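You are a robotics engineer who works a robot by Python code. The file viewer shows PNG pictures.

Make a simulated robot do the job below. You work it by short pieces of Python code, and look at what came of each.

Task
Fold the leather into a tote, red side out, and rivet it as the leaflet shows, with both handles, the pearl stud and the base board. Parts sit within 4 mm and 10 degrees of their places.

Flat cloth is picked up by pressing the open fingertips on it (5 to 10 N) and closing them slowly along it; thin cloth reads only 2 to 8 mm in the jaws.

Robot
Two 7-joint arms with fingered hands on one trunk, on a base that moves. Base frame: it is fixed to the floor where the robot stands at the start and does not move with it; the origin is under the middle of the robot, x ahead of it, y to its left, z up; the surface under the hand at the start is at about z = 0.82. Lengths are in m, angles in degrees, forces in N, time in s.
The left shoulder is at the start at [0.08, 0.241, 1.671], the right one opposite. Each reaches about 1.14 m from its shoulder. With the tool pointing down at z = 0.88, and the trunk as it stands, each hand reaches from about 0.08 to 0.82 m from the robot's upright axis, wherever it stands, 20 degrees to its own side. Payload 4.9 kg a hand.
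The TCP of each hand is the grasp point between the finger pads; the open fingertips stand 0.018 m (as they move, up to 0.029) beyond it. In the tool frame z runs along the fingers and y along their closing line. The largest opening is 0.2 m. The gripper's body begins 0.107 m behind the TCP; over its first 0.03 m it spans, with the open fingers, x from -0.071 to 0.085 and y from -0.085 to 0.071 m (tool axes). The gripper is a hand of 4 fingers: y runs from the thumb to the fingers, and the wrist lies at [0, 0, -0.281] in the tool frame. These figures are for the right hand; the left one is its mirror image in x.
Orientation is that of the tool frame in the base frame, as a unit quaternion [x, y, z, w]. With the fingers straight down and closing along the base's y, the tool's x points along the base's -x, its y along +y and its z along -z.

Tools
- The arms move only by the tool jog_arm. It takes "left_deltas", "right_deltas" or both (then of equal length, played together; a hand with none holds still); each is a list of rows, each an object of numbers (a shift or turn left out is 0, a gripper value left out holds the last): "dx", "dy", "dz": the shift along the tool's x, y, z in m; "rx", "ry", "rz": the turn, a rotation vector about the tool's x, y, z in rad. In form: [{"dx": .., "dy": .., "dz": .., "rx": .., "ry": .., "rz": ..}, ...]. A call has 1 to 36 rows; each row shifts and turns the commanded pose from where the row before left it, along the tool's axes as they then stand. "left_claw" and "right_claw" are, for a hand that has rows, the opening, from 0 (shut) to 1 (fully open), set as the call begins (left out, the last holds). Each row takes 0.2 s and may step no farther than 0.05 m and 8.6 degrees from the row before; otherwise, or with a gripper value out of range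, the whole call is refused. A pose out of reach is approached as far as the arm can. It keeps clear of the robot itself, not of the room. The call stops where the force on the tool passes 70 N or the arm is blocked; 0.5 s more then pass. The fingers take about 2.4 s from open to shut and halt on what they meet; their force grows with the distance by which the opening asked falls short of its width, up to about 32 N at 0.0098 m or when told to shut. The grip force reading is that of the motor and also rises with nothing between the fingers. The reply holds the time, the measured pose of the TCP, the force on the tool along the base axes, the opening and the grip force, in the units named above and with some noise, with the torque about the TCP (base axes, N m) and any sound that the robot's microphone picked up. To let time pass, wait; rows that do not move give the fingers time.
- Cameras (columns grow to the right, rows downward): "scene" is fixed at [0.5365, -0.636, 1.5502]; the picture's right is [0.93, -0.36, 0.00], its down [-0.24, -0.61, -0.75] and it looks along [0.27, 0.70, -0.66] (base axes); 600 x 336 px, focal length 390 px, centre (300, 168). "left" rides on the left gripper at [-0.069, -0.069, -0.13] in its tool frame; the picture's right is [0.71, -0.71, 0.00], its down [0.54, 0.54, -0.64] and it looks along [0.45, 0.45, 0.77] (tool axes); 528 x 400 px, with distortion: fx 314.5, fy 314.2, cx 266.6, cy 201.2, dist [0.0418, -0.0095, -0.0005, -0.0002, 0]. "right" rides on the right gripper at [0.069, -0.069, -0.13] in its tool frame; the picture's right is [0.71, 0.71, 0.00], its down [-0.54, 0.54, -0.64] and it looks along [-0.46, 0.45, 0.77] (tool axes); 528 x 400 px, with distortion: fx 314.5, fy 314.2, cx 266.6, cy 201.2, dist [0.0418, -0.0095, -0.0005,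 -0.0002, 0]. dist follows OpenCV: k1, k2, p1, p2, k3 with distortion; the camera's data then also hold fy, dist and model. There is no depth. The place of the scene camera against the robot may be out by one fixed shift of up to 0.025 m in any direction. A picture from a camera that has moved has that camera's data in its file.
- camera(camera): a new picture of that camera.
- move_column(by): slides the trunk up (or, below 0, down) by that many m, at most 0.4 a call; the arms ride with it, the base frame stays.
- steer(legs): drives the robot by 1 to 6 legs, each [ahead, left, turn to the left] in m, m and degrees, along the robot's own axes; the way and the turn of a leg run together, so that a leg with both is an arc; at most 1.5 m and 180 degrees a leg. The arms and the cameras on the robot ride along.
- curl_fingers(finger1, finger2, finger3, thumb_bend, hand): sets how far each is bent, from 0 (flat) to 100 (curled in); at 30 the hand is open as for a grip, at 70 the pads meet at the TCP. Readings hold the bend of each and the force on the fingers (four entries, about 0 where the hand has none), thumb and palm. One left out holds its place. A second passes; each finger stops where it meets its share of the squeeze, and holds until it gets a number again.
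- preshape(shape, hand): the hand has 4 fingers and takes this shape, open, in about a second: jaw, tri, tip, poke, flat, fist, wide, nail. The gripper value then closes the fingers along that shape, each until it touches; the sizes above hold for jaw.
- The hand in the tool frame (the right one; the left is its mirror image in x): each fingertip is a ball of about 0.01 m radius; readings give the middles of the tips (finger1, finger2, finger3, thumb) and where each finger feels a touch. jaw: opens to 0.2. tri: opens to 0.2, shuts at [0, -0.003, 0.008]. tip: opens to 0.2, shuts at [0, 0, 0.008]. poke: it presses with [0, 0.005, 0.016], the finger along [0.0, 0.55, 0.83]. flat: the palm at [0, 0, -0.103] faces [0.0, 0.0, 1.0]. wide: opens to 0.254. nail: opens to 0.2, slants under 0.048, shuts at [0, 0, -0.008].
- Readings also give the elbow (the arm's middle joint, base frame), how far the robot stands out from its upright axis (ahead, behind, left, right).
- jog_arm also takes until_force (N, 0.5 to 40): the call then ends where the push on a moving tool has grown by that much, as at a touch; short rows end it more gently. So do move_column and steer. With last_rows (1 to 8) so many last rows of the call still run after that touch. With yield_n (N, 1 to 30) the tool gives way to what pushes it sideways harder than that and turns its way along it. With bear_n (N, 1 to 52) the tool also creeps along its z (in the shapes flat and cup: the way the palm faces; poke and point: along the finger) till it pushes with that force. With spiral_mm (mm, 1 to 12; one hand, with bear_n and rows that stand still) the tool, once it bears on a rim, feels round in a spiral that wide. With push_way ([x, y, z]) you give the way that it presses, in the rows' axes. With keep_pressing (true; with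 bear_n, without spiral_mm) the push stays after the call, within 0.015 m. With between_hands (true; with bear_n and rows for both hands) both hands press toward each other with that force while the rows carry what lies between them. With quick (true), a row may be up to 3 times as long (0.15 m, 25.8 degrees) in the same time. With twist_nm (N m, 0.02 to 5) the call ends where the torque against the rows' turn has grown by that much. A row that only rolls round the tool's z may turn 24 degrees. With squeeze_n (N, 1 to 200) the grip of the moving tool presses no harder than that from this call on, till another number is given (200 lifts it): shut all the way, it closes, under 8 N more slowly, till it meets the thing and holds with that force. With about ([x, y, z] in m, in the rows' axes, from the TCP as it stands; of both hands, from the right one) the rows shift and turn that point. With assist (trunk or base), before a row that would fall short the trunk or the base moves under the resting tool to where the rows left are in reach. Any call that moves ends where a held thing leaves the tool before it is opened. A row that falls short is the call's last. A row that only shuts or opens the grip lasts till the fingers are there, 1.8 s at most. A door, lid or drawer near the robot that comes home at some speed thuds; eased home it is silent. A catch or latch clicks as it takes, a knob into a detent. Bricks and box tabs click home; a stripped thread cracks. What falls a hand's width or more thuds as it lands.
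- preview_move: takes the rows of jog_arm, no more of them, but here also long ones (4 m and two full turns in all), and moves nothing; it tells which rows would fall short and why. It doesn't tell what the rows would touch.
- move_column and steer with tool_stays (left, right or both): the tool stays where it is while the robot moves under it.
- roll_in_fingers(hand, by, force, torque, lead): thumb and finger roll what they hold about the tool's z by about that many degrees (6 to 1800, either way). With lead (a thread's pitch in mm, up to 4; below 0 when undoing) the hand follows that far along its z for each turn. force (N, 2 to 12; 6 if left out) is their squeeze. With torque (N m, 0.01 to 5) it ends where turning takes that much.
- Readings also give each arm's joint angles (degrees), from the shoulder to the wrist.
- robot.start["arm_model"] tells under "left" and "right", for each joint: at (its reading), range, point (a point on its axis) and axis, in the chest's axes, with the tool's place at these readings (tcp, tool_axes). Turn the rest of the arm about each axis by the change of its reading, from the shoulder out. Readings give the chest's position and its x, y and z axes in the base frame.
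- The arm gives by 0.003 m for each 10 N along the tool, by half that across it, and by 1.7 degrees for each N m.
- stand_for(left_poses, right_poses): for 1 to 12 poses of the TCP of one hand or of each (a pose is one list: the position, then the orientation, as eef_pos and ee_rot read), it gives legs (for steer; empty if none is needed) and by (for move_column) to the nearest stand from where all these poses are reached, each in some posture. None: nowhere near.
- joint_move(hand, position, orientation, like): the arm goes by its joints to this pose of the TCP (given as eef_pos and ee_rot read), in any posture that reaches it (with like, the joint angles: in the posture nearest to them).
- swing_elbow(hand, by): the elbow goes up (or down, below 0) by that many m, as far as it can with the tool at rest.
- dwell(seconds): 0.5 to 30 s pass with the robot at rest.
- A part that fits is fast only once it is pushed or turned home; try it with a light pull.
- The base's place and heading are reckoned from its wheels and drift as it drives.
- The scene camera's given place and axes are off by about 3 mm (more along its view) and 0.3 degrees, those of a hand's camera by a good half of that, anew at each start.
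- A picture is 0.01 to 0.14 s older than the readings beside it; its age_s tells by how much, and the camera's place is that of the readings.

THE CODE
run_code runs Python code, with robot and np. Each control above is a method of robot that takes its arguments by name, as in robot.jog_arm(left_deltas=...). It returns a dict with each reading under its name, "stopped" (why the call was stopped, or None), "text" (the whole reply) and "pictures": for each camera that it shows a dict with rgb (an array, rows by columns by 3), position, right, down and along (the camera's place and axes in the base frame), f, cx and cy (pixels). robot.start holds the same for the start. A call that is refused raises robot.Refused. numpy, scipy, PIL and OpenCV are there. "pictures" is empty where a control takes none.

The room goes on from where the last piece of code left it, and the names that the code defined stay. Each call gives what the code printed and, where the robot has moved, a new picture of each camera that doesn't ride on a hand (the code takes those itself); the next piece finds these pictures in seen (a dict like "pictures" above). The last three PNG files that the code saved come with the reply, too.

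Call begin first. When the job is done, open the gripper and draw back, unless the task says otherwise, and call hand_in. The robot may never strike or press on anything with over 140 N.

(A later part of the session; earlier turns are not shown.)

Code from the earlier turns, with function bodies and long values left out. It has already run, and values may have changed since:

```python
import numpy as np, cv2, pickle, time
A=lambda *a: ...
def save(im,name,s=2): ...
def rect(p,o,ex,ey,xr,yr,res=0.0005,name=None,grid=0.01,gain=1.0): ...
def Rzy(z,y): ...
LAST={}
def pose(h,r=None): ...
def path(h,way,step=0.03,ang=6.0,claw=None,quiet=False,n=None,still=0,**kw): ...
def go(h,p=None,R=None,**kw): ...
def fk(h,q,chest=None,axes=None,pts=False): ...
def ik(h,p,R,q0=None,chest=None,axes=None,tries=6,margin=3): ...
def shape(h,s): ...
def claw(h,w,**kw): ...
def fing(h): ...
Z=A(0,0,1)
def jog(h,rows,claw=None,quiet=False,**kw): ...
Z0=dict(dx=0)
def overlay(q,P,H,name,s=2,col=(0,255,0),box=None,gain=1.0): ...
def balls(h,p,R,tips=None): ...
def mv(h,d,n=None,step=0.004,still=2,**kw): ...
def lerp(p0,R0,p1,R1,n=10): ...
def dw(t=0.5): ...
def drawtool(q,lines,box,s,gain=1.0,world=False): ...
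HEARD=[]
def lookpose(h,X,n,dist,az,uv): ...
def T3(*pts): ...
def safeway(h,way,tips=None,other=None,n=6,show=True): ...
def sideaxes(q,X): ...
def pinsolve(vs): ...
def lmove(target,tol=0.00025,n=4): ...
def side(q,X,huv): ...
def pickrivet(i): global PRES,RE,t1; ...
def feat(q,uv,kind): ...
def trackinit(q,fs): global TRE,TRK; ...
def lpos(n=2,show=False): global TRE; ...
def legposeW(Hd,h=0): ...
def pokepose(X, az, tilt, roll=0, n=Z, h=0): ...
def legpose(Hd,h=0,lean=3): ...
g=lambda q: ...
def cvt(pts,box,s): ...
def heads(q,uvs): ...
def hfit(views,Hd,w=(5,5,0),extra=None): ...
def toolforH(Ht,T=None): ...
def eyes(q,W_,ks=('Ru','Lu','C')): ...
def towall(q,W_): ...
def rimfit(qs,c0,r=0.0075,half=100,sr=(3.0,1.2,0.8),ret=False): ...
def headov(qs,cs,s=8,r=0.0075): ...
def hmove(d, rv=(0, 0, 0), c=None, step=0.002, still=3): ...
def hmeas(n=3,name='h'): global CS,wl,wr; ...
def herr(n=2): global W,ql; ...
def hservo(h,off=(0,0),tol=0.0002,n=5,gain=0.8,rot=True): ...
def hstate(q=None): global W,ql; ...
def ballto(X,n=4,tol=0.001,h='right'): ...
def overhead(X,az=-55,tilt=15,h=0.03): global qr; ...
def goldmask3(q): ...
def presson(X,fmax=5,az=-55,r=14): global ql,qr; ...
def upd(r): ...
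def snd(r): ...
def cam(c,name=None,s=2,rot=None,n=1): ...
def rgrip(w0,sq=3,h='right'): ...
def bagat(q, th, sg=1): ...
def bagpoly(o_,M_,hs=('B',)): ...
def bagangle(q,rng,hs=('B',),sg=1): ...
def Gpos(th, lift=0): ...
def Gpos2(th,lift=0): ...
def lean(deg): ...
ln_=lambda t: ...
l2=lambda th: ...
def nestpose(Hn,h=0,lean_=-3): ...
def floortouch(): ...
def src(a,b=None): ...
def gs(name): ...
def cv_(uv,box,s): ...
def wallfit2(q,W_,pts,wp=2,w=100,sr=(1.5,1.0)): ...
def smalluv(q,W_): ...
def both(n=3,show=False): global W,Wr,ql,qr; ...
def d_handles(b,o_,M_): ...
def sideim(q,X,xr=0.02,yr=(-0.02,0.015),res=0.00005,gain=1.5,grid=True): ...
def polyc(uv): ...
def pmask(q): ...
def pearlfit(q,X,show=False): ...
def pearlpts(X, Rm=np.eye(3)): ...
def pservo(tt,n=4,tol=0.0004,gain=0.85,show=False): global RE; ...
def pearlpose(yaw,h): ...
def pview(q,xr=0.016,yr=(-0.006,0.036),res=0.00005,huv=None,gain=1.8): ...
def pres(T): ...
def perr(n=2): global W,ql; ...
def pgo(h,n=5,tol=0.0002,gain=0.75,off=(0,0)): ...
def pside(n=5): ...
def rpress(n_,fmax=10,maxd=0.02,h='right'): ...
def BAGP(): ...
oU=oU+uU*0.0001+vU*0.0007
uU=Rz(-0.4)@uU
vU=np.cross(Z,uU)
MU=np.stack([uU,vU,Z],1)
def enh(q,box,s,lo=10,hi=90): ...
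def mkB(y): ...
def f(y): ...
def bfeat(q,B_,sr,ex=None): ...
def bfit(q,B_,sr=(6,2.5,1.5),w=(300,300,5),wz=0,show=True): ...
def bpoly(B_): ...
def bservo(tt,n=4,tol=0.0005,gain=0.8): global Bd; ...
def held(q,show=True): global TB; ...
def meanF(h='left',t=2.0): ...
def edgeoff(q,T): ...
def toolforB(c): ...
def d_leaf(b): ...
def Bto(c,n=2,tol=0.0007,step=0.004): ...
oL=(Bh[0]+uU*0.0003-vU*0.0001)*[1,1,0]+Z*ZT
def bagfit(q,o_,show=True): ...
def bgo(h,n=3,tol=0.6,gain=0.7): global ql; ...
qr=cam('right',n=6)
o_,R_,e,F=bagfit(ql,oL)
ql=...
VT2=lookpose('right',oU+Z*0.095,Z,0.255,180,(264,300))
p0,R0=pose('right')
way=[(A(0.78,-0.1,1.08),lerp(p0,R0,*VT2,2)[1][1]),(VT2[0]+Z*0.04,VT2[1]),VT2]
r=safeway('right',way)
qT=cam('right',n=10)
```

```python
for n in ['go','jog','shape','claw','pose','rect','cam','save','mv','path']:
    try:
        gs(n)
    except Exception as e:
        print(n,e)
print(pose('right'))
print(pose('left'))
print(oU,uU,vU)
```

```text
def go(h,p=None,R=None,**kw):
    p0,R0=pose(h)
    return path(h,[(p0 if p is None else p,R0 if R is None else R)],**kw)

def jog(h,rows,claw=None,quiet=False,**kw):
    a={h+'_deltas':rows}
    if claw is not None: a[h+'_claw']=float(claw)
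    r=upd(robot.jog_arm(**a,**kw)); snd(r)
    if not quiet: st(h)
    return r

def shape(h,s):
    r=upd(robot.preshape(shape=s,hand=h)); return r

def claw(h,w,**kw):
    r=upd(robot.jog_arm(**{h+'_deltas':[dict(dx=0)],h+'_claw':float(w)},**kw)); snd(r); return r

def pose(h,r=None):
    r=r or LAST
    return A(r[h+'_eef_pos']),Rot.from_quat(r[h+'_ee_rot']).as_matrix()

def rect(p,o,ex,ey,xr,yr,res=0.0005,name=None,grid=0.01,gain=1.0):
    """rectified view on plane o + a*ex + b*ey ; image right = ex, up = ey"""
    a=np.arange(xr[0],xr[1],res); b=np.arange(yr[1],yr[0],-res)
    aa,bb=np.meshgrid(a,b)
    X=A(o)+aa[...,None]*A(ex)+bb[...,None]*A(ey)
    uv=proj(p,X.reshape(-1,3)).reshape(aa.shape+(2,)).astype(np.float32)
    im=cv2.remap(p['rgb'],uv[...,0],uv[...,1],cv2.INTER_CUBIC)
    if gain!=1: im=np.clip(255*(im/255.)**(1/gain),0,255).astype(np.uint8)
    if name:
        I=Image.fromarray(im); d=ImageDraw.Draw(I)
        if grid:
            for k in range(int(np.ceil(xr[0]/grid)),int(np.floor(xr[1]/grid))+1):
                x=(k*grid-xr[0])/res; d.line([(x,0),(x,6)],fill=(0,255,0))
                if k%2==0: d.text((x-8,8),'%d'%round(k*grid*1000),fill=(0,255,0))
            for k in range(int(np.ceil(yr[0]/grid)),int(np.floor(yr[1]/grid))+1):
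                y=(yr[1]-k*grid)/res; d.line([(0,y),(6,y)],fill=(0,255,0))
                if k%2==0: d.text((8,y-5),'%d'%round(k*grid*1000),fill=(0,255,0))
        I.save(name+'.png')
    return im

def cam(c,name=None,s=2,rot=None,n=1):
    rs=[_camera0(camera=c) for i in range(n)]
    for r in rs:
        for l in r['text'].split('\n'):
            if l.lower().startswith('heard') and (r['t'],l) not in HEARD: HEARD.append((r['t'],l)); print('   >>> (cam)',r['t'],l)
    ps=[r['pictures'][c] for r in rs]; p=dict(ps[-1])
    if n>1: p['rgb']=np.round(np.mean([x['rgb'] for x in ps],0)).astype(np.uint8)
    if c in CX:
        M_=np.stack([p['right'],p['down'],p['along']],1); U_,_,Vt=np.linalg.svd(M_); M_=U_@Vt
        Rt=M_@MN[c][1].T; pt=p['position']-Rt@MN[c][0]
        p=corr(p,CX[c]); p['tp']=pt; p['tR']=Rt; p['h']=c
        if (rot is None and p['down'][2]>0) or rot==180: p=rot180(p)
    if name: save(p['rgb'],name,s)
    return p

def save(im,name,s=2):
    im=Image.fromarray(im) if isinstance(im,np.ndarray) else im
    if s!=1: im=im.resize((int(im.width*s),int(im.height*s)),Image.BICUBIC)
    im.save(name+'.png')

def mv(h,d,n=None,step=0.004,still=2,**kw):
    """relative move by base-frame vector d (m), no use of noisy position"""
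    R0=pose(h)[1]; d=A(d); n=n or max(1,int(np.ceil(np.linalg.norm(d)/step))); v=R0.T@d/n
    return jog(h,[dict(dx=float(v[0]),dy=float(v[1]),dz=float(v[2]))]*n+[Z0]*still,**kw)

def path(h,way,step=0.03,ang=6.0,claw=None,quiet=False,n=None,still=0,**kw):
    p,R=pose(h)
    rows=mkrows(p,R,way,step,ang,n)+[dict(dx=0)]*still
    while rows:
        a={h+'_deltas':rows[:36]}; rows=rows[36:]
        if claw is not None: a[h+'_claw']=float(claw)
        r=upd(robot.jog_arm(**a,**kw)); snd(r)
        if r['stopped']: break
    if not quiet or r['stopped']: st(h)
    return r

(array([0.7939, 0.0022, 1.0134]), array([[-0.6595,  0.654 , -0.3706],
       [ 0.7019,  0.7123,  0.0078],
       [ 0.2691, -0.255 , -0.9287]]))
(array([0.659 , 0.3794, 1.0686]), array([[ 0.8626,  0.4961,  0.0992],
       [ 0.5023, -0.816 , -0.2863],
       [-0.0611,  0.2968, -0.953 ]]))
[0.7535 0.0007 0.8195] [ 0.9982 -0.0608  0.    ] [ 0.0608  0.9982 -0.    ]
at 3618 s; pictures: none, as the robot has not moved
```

```python
r=mv('right',[0,0,0.06],step=0.01)
print(r['stopped'])
jog('right',[Z0],squeeze_n=200,quiet=True)
r=shape('right','tip')
print(r['text'][:1500])
q1=cam('right','q1',s=2,n=3)
print(q1['position'],q1['along'])
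im=rect(q1,oU+Z*0.004,uU,vU,(-0.09,0.09),(-0.06,0.06),0.00018,'p',gain=2)
```

```text
right t 3620.5 p [0.7951 0.0017 1.0735] z [-0.371  0.008 -0.929] y [ 0.654  0.712 -0.255] F [-0.5, 0.3, 0.4] w 0.0 gf 0.1 stop: None
None
t: 3622.1
left_eef_pos: [0.659, 0.3794, 1.0686]
left_ee_rot: [0.953, 0.262, 0.01, 0.153]
left_ft_force: [1.0, 0.6, 0.1]
left_ft_torque: [0.0, -0.02, -0.02]
left_gripper_width: 0.1193
left_gripper_force: 0.1
left_shape: tip
left_bend: [0.0, 46.0, 0.0, 46.0]
left_finger forces: [0.0, 0.1, 0.1, 0.0, 0.0, 0.1]
left_fingertips: [[-0.1454, -0.0003, -0.0115], [0.0002, 0.0696, 0.0078], [0.1464, 0.0, -0.0128], [0.0005, -0.0698, 0.0079]]
left_joint angles: [85.3, 102.3, -106.3, 141.1, 90.9, -53.3, -7.0]
left_elbow: [0.3727, 0.7518, 1.4801]
right_eef_pos: [0.7951, 0.0017, 1.0733]
right_ee_rot: [0.373, 0.908, -0.068, -0.176]
right_ft_force: [0.7, -0.1, 0.3]
right_ft_torque: [-0.01, -0.03, 0.05]
right_gripper_width: 0.1981
right_gripper_force: 0.0
right_shape: tip
right_bend: [21.0, 37.0, 21.0, 30.0]
right_finger forces: [0.1, 0.0, 0.0, 0.0, 0.1, 0.0]
right_fingertips: [[0.1235, 0.0034, 0.0036], [0.0032, 0.0902, 0.0139], [-0.1219, -0.002, 0.0041], [0.0001, -0.0992, 0.0119]]
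right_joint angles: [31.6, 83.5, -91.6, 98.0, 103.3, -97.4, 22.1]
right_elbow: [0.6873, -0.3623, 1.3456]
trunk travel left (down, up): [-0.417, 0.423]
robot x, y, heading: [0.2162, 0.0789, -0.1]
stands out: [0.749, 0.3, 0.765, 0.511]
chest position: [0.2174, 0.0794, 1.3973]
chest axes: [[1.0, -0.0049, -0.004], [0.0049, 1.0, -0.0013], [0.004, 0.0013, 1.0]]
[0.7532 0.0016 1.2243] [ 0.3156  0.0059 -0.9489]
at 3622 s; pictures: scene, q1.png, p.png
```

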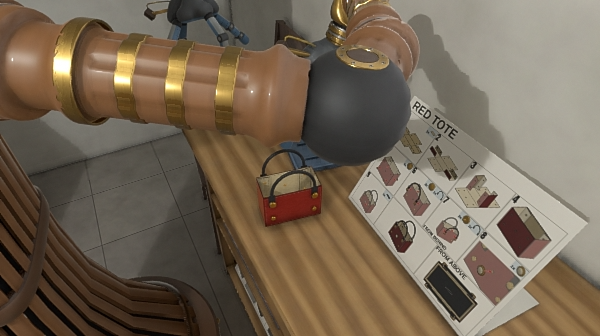

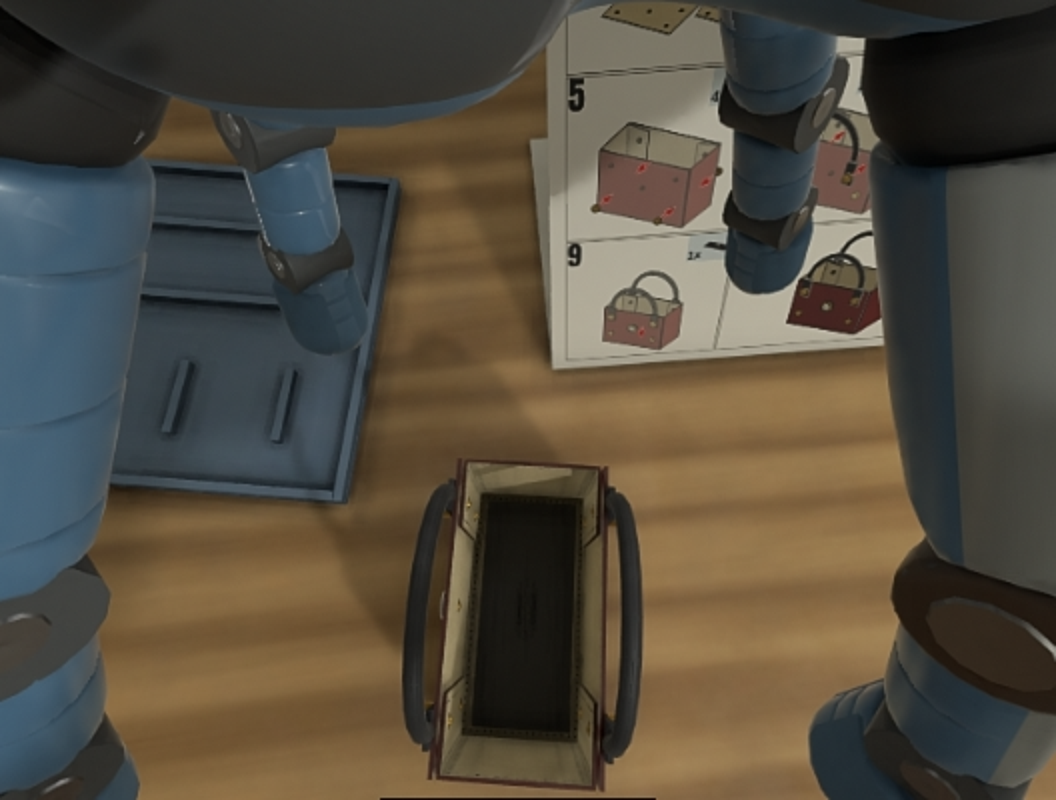

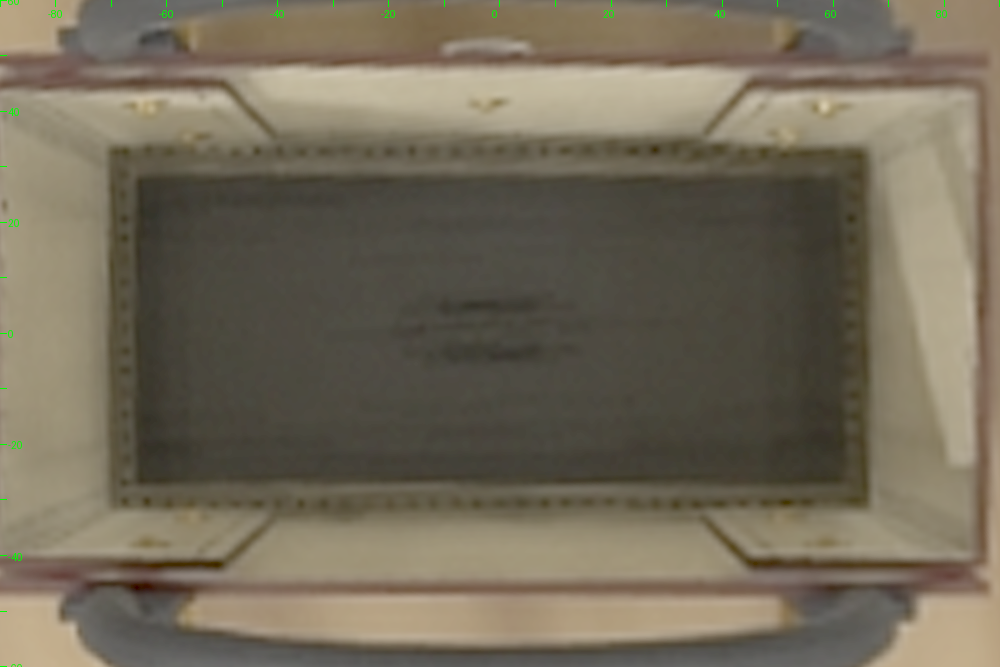

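```python
gs('lookpose'); gs('safeway'); gs('viewpose')
pR,RR=pose('right')
way=[(A([0.72,-0.12,1.09]),RR),(A([0.66,-0.22,1.09]),RR)]
try:
    print(safeway('right',way))
except Exception as e:
    print('err',e)
```

```text
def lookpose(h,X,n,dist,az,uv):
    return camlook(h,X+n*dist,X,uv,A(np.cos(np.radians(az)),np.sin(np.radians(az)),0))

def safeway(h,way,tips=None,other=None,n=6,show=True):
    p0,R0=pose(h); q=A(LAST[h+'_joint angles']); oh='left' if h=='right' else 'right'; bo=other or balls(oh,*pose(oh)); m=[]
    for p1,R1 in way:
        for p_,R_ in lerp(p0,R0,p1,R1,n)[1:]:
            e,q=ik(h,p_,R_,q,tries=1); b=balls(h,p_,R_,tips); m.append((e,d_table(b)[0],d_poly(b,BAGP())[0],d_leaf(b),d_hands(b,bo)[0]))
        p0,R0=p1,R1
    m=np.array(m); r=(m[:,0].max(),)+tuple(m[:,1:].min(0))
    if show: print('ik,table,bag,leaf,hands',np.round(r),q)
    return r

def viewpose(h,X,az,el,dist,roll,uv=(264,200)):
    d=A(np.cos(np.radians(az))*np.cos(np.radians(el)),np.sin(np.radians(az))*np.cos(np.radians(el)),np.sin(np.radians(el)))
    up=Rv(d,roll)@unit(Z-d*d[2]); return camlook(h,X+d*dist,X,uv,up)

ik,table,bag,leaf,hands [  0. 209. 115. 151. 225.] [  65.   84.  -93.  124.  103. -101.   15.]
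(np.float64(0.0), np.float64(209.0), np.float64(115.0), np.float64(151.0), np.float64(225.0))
at 3622 s; pictures: none, as the robot has not moved
```

```python
gs('ik')
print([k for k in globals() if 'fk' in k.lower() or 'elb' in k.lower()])
try: gs('fk')
except Exception as e: print(e)
```

```text
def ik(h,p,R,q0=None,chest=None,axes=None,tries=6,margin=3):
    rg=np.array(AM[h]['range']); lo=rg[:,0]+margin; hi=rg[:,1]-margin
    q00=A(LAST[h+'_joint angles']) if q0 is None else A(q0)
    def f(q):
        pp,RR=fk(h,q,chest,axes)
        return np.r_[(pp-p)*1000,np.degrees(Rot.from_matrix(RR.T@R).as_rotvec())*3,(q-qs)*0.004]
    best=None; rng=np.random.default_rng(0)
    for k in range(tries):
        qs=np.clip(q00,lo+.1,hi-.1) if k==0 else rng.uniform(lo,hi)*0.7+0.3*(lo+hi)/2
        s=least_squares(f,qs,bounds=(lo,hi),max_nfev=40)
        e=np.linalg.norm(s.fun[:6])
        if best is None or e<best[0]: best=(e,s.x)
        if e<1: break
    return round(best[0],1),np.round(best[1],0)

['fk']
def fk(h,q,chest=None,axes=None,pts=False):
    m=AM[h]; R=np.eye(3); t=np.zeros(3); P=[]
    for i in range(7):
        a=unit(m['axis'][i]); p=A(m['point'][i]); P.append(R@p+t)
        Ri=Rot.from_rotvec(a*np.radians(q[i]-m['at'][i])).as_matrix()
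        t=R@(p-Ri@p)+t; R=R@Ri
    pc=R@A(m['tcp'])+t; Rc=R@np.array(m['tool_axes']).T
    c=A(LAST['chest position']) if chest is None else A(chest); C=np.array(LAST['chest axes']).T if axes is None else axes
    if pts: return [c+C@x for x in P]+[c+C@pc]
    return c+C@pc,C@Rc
at 3622 s; pictures: none, as the robot has not moved
```

```python
SC=A([0.5365,-0.636,1.5502])
for tgt in [[0.72,-0.12,1.09],[0.66,-0.22,1.09],[0.64,-0.08,1.09],[0.62,0.0,1.09],[0.62,-0.1,1.05]]:
    q=A(LAST['right_joint angles'])
    for p_,R_ in lerp(pR,RR,A(tgt),RR,6)[1:]:
        e,q=ik('right',p_,R_,q,tries=1)
    P=fk('right',q,pts=True)
    print(tgt,e,q,np.round(P[3],3),round(np.linalg.norm(P[3]-SC),3))
```

```text
[0.72, -0.12, 1.09] 0.0 [ 50.  84. -92. 114. 104. -99.  21.] [ 0.606 -0.478  1.35 ] 0.264
[0.66, -0.22, 1.09] 0.0 [  65.   85.  -94.  124.  103. -101.   15.] [ 0.514 -0.55   1.356] 0.214
[0.64, -0.08, 1.09] 0.0 [ 49.  83. -92. 126. 104. -97.  33.] [ 0.611 -0.472  1.342] 0.275
[0.62, 0.0, 1.09] 0.0 [ 39.  83. -92. 126. 104. -93.  42.] [ 0.659 -0.412  1.342] 0.33
[0.62, -0.1, 1.05] 0.0 [ 53.  81. -98. 129.  99. -94.  31.] [ 0.586 -0.492  1.322] 0.274
at 3622 s; pictures: none, as the robot has not moved
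```

```python
r=go('right',A([0.63,-0.08,1.10]),RR,step=0.02,still=2)
print(r['right_elbow'])
r=shape('right','jaw'); r=claw('right',1.0)
r=claw('left',1.0)
qL=cam('left','qL',s=2,n=3)
qR=cam('right','qR',s=2,n=3)
print(LAST['left_gripper_width'],LAST['right_gripper_width'],LAST['left_ft_force'],LAST['right_ft_force'])
print(HEARD[-5:])
```

```text
right t 3624.8 p [ 0.6303 -0.078   1.1   ] z [-0.371  0.008 -0.929] y [ 0.654  0.712 -0.255] F [-0.4, 0.6, 0.4] w 0.1995 gf 0.0 stop: None
[0.6072, -0.4804, 1.3538]
0.1994 0.1996 [0.3, 0.4, -1.2] [0.1, 0.2, -0.8]
[(2377.7, 'heard: snap'), (2417.3, 'heard: snap'), (2942.3, 'heard: snap'), (2977.1, 'heard: snap'), (3230.0, 'heard: snap')]
at 3628 s; pictures: scene, qL.png, qR.png
```

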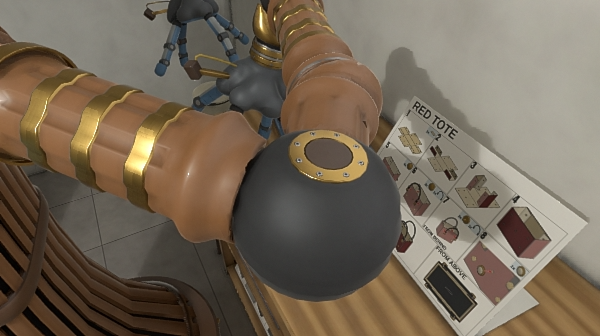

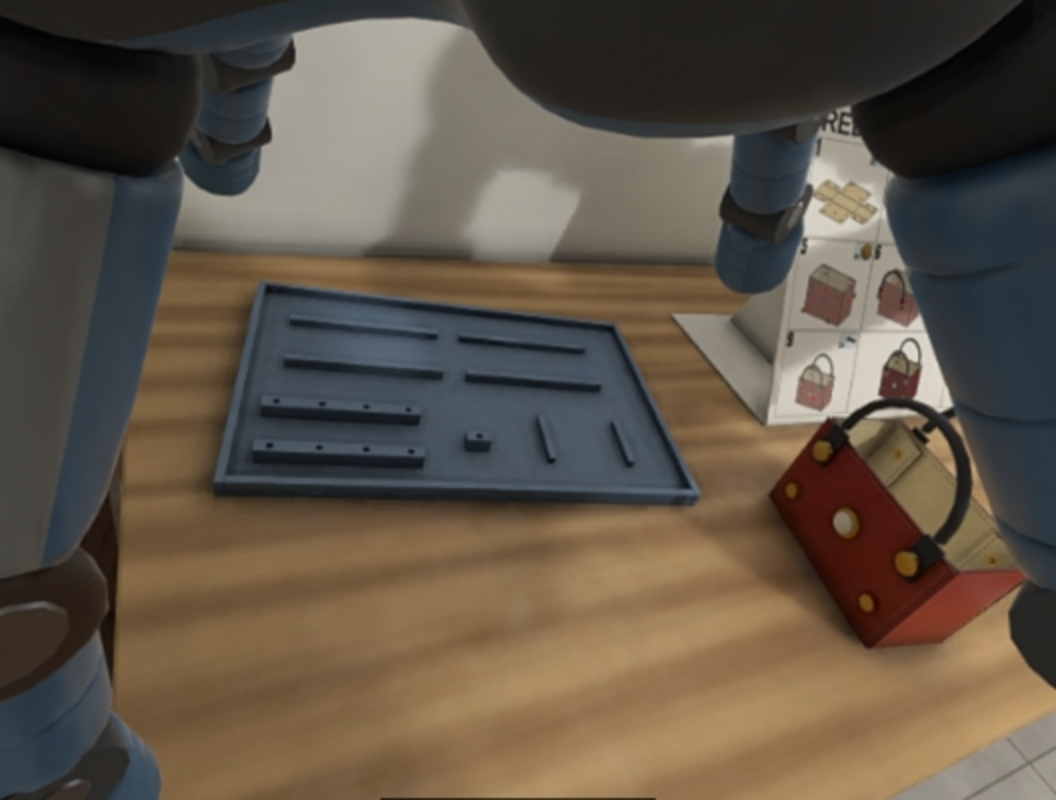

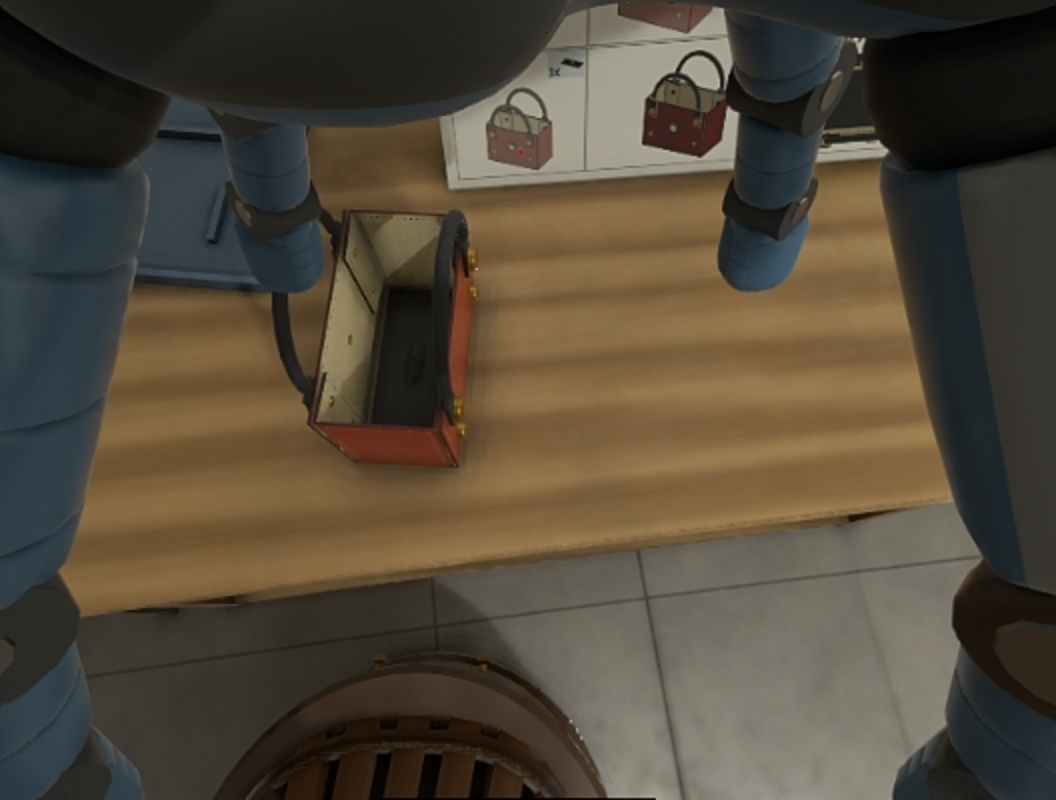

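```python
r=robot.dwell(seconds=8); print([l for l in r['text'].split('\n') if 'heard' in l.lower()])
qL2=cam('left',n=3); qR2=cam('right',n=3)
a=np.hstack([qL['rgb'][190:335,375:528],qL2['rgb'][190:335,375:528]])
save(a,'a',4)
b=np.hstack([qR['rgb'][90:245,125:255],qR2['rgb'][90:245,125:255]])
save(b,'b',4)
print(np.abs(qL['rgb'][190:335,375:528].astype(float)-qL2['rgb'][190:335,375:528]).mean())
```

```text
[]
4.473503117722185
at 3636 s; pictures: scene, a.png, b.png
```

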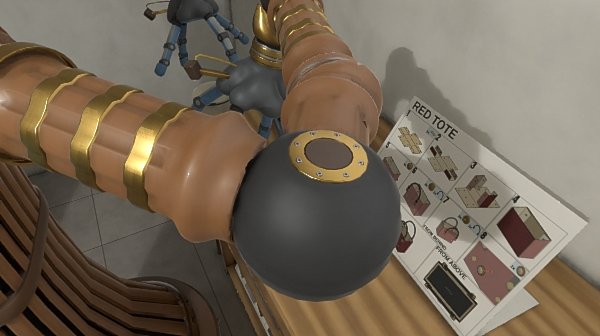

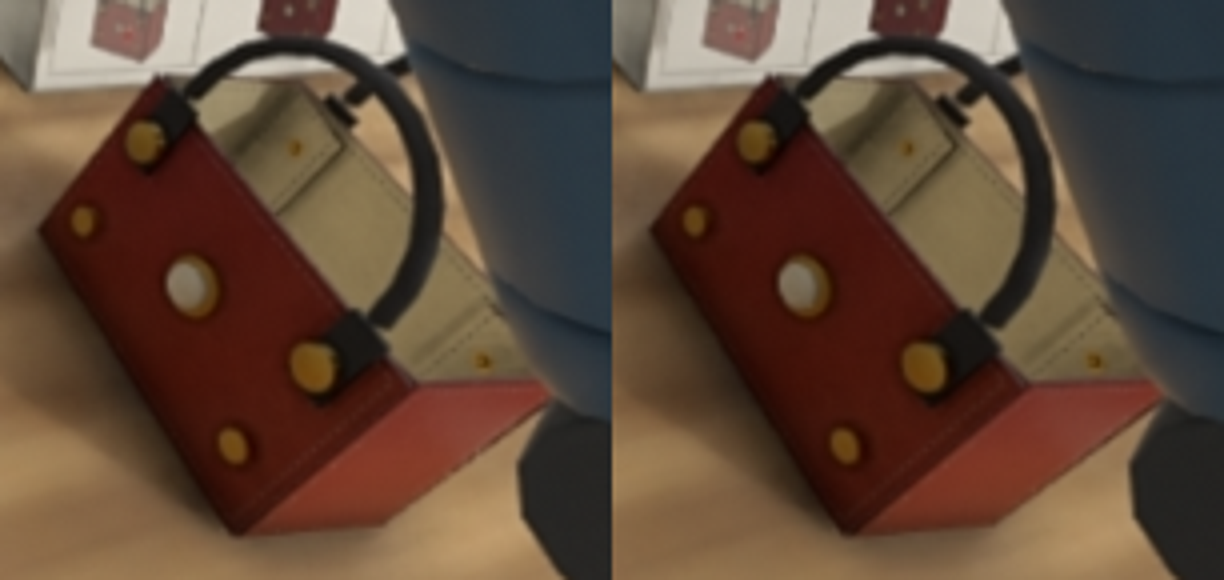

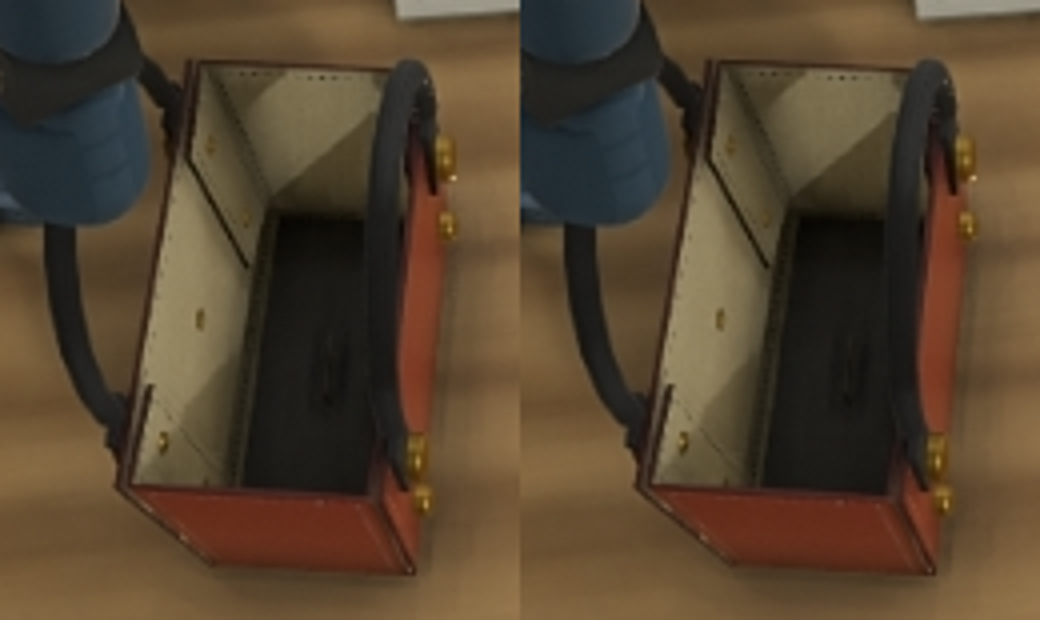

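Request:
hand_in()

```text
Handed in.
```

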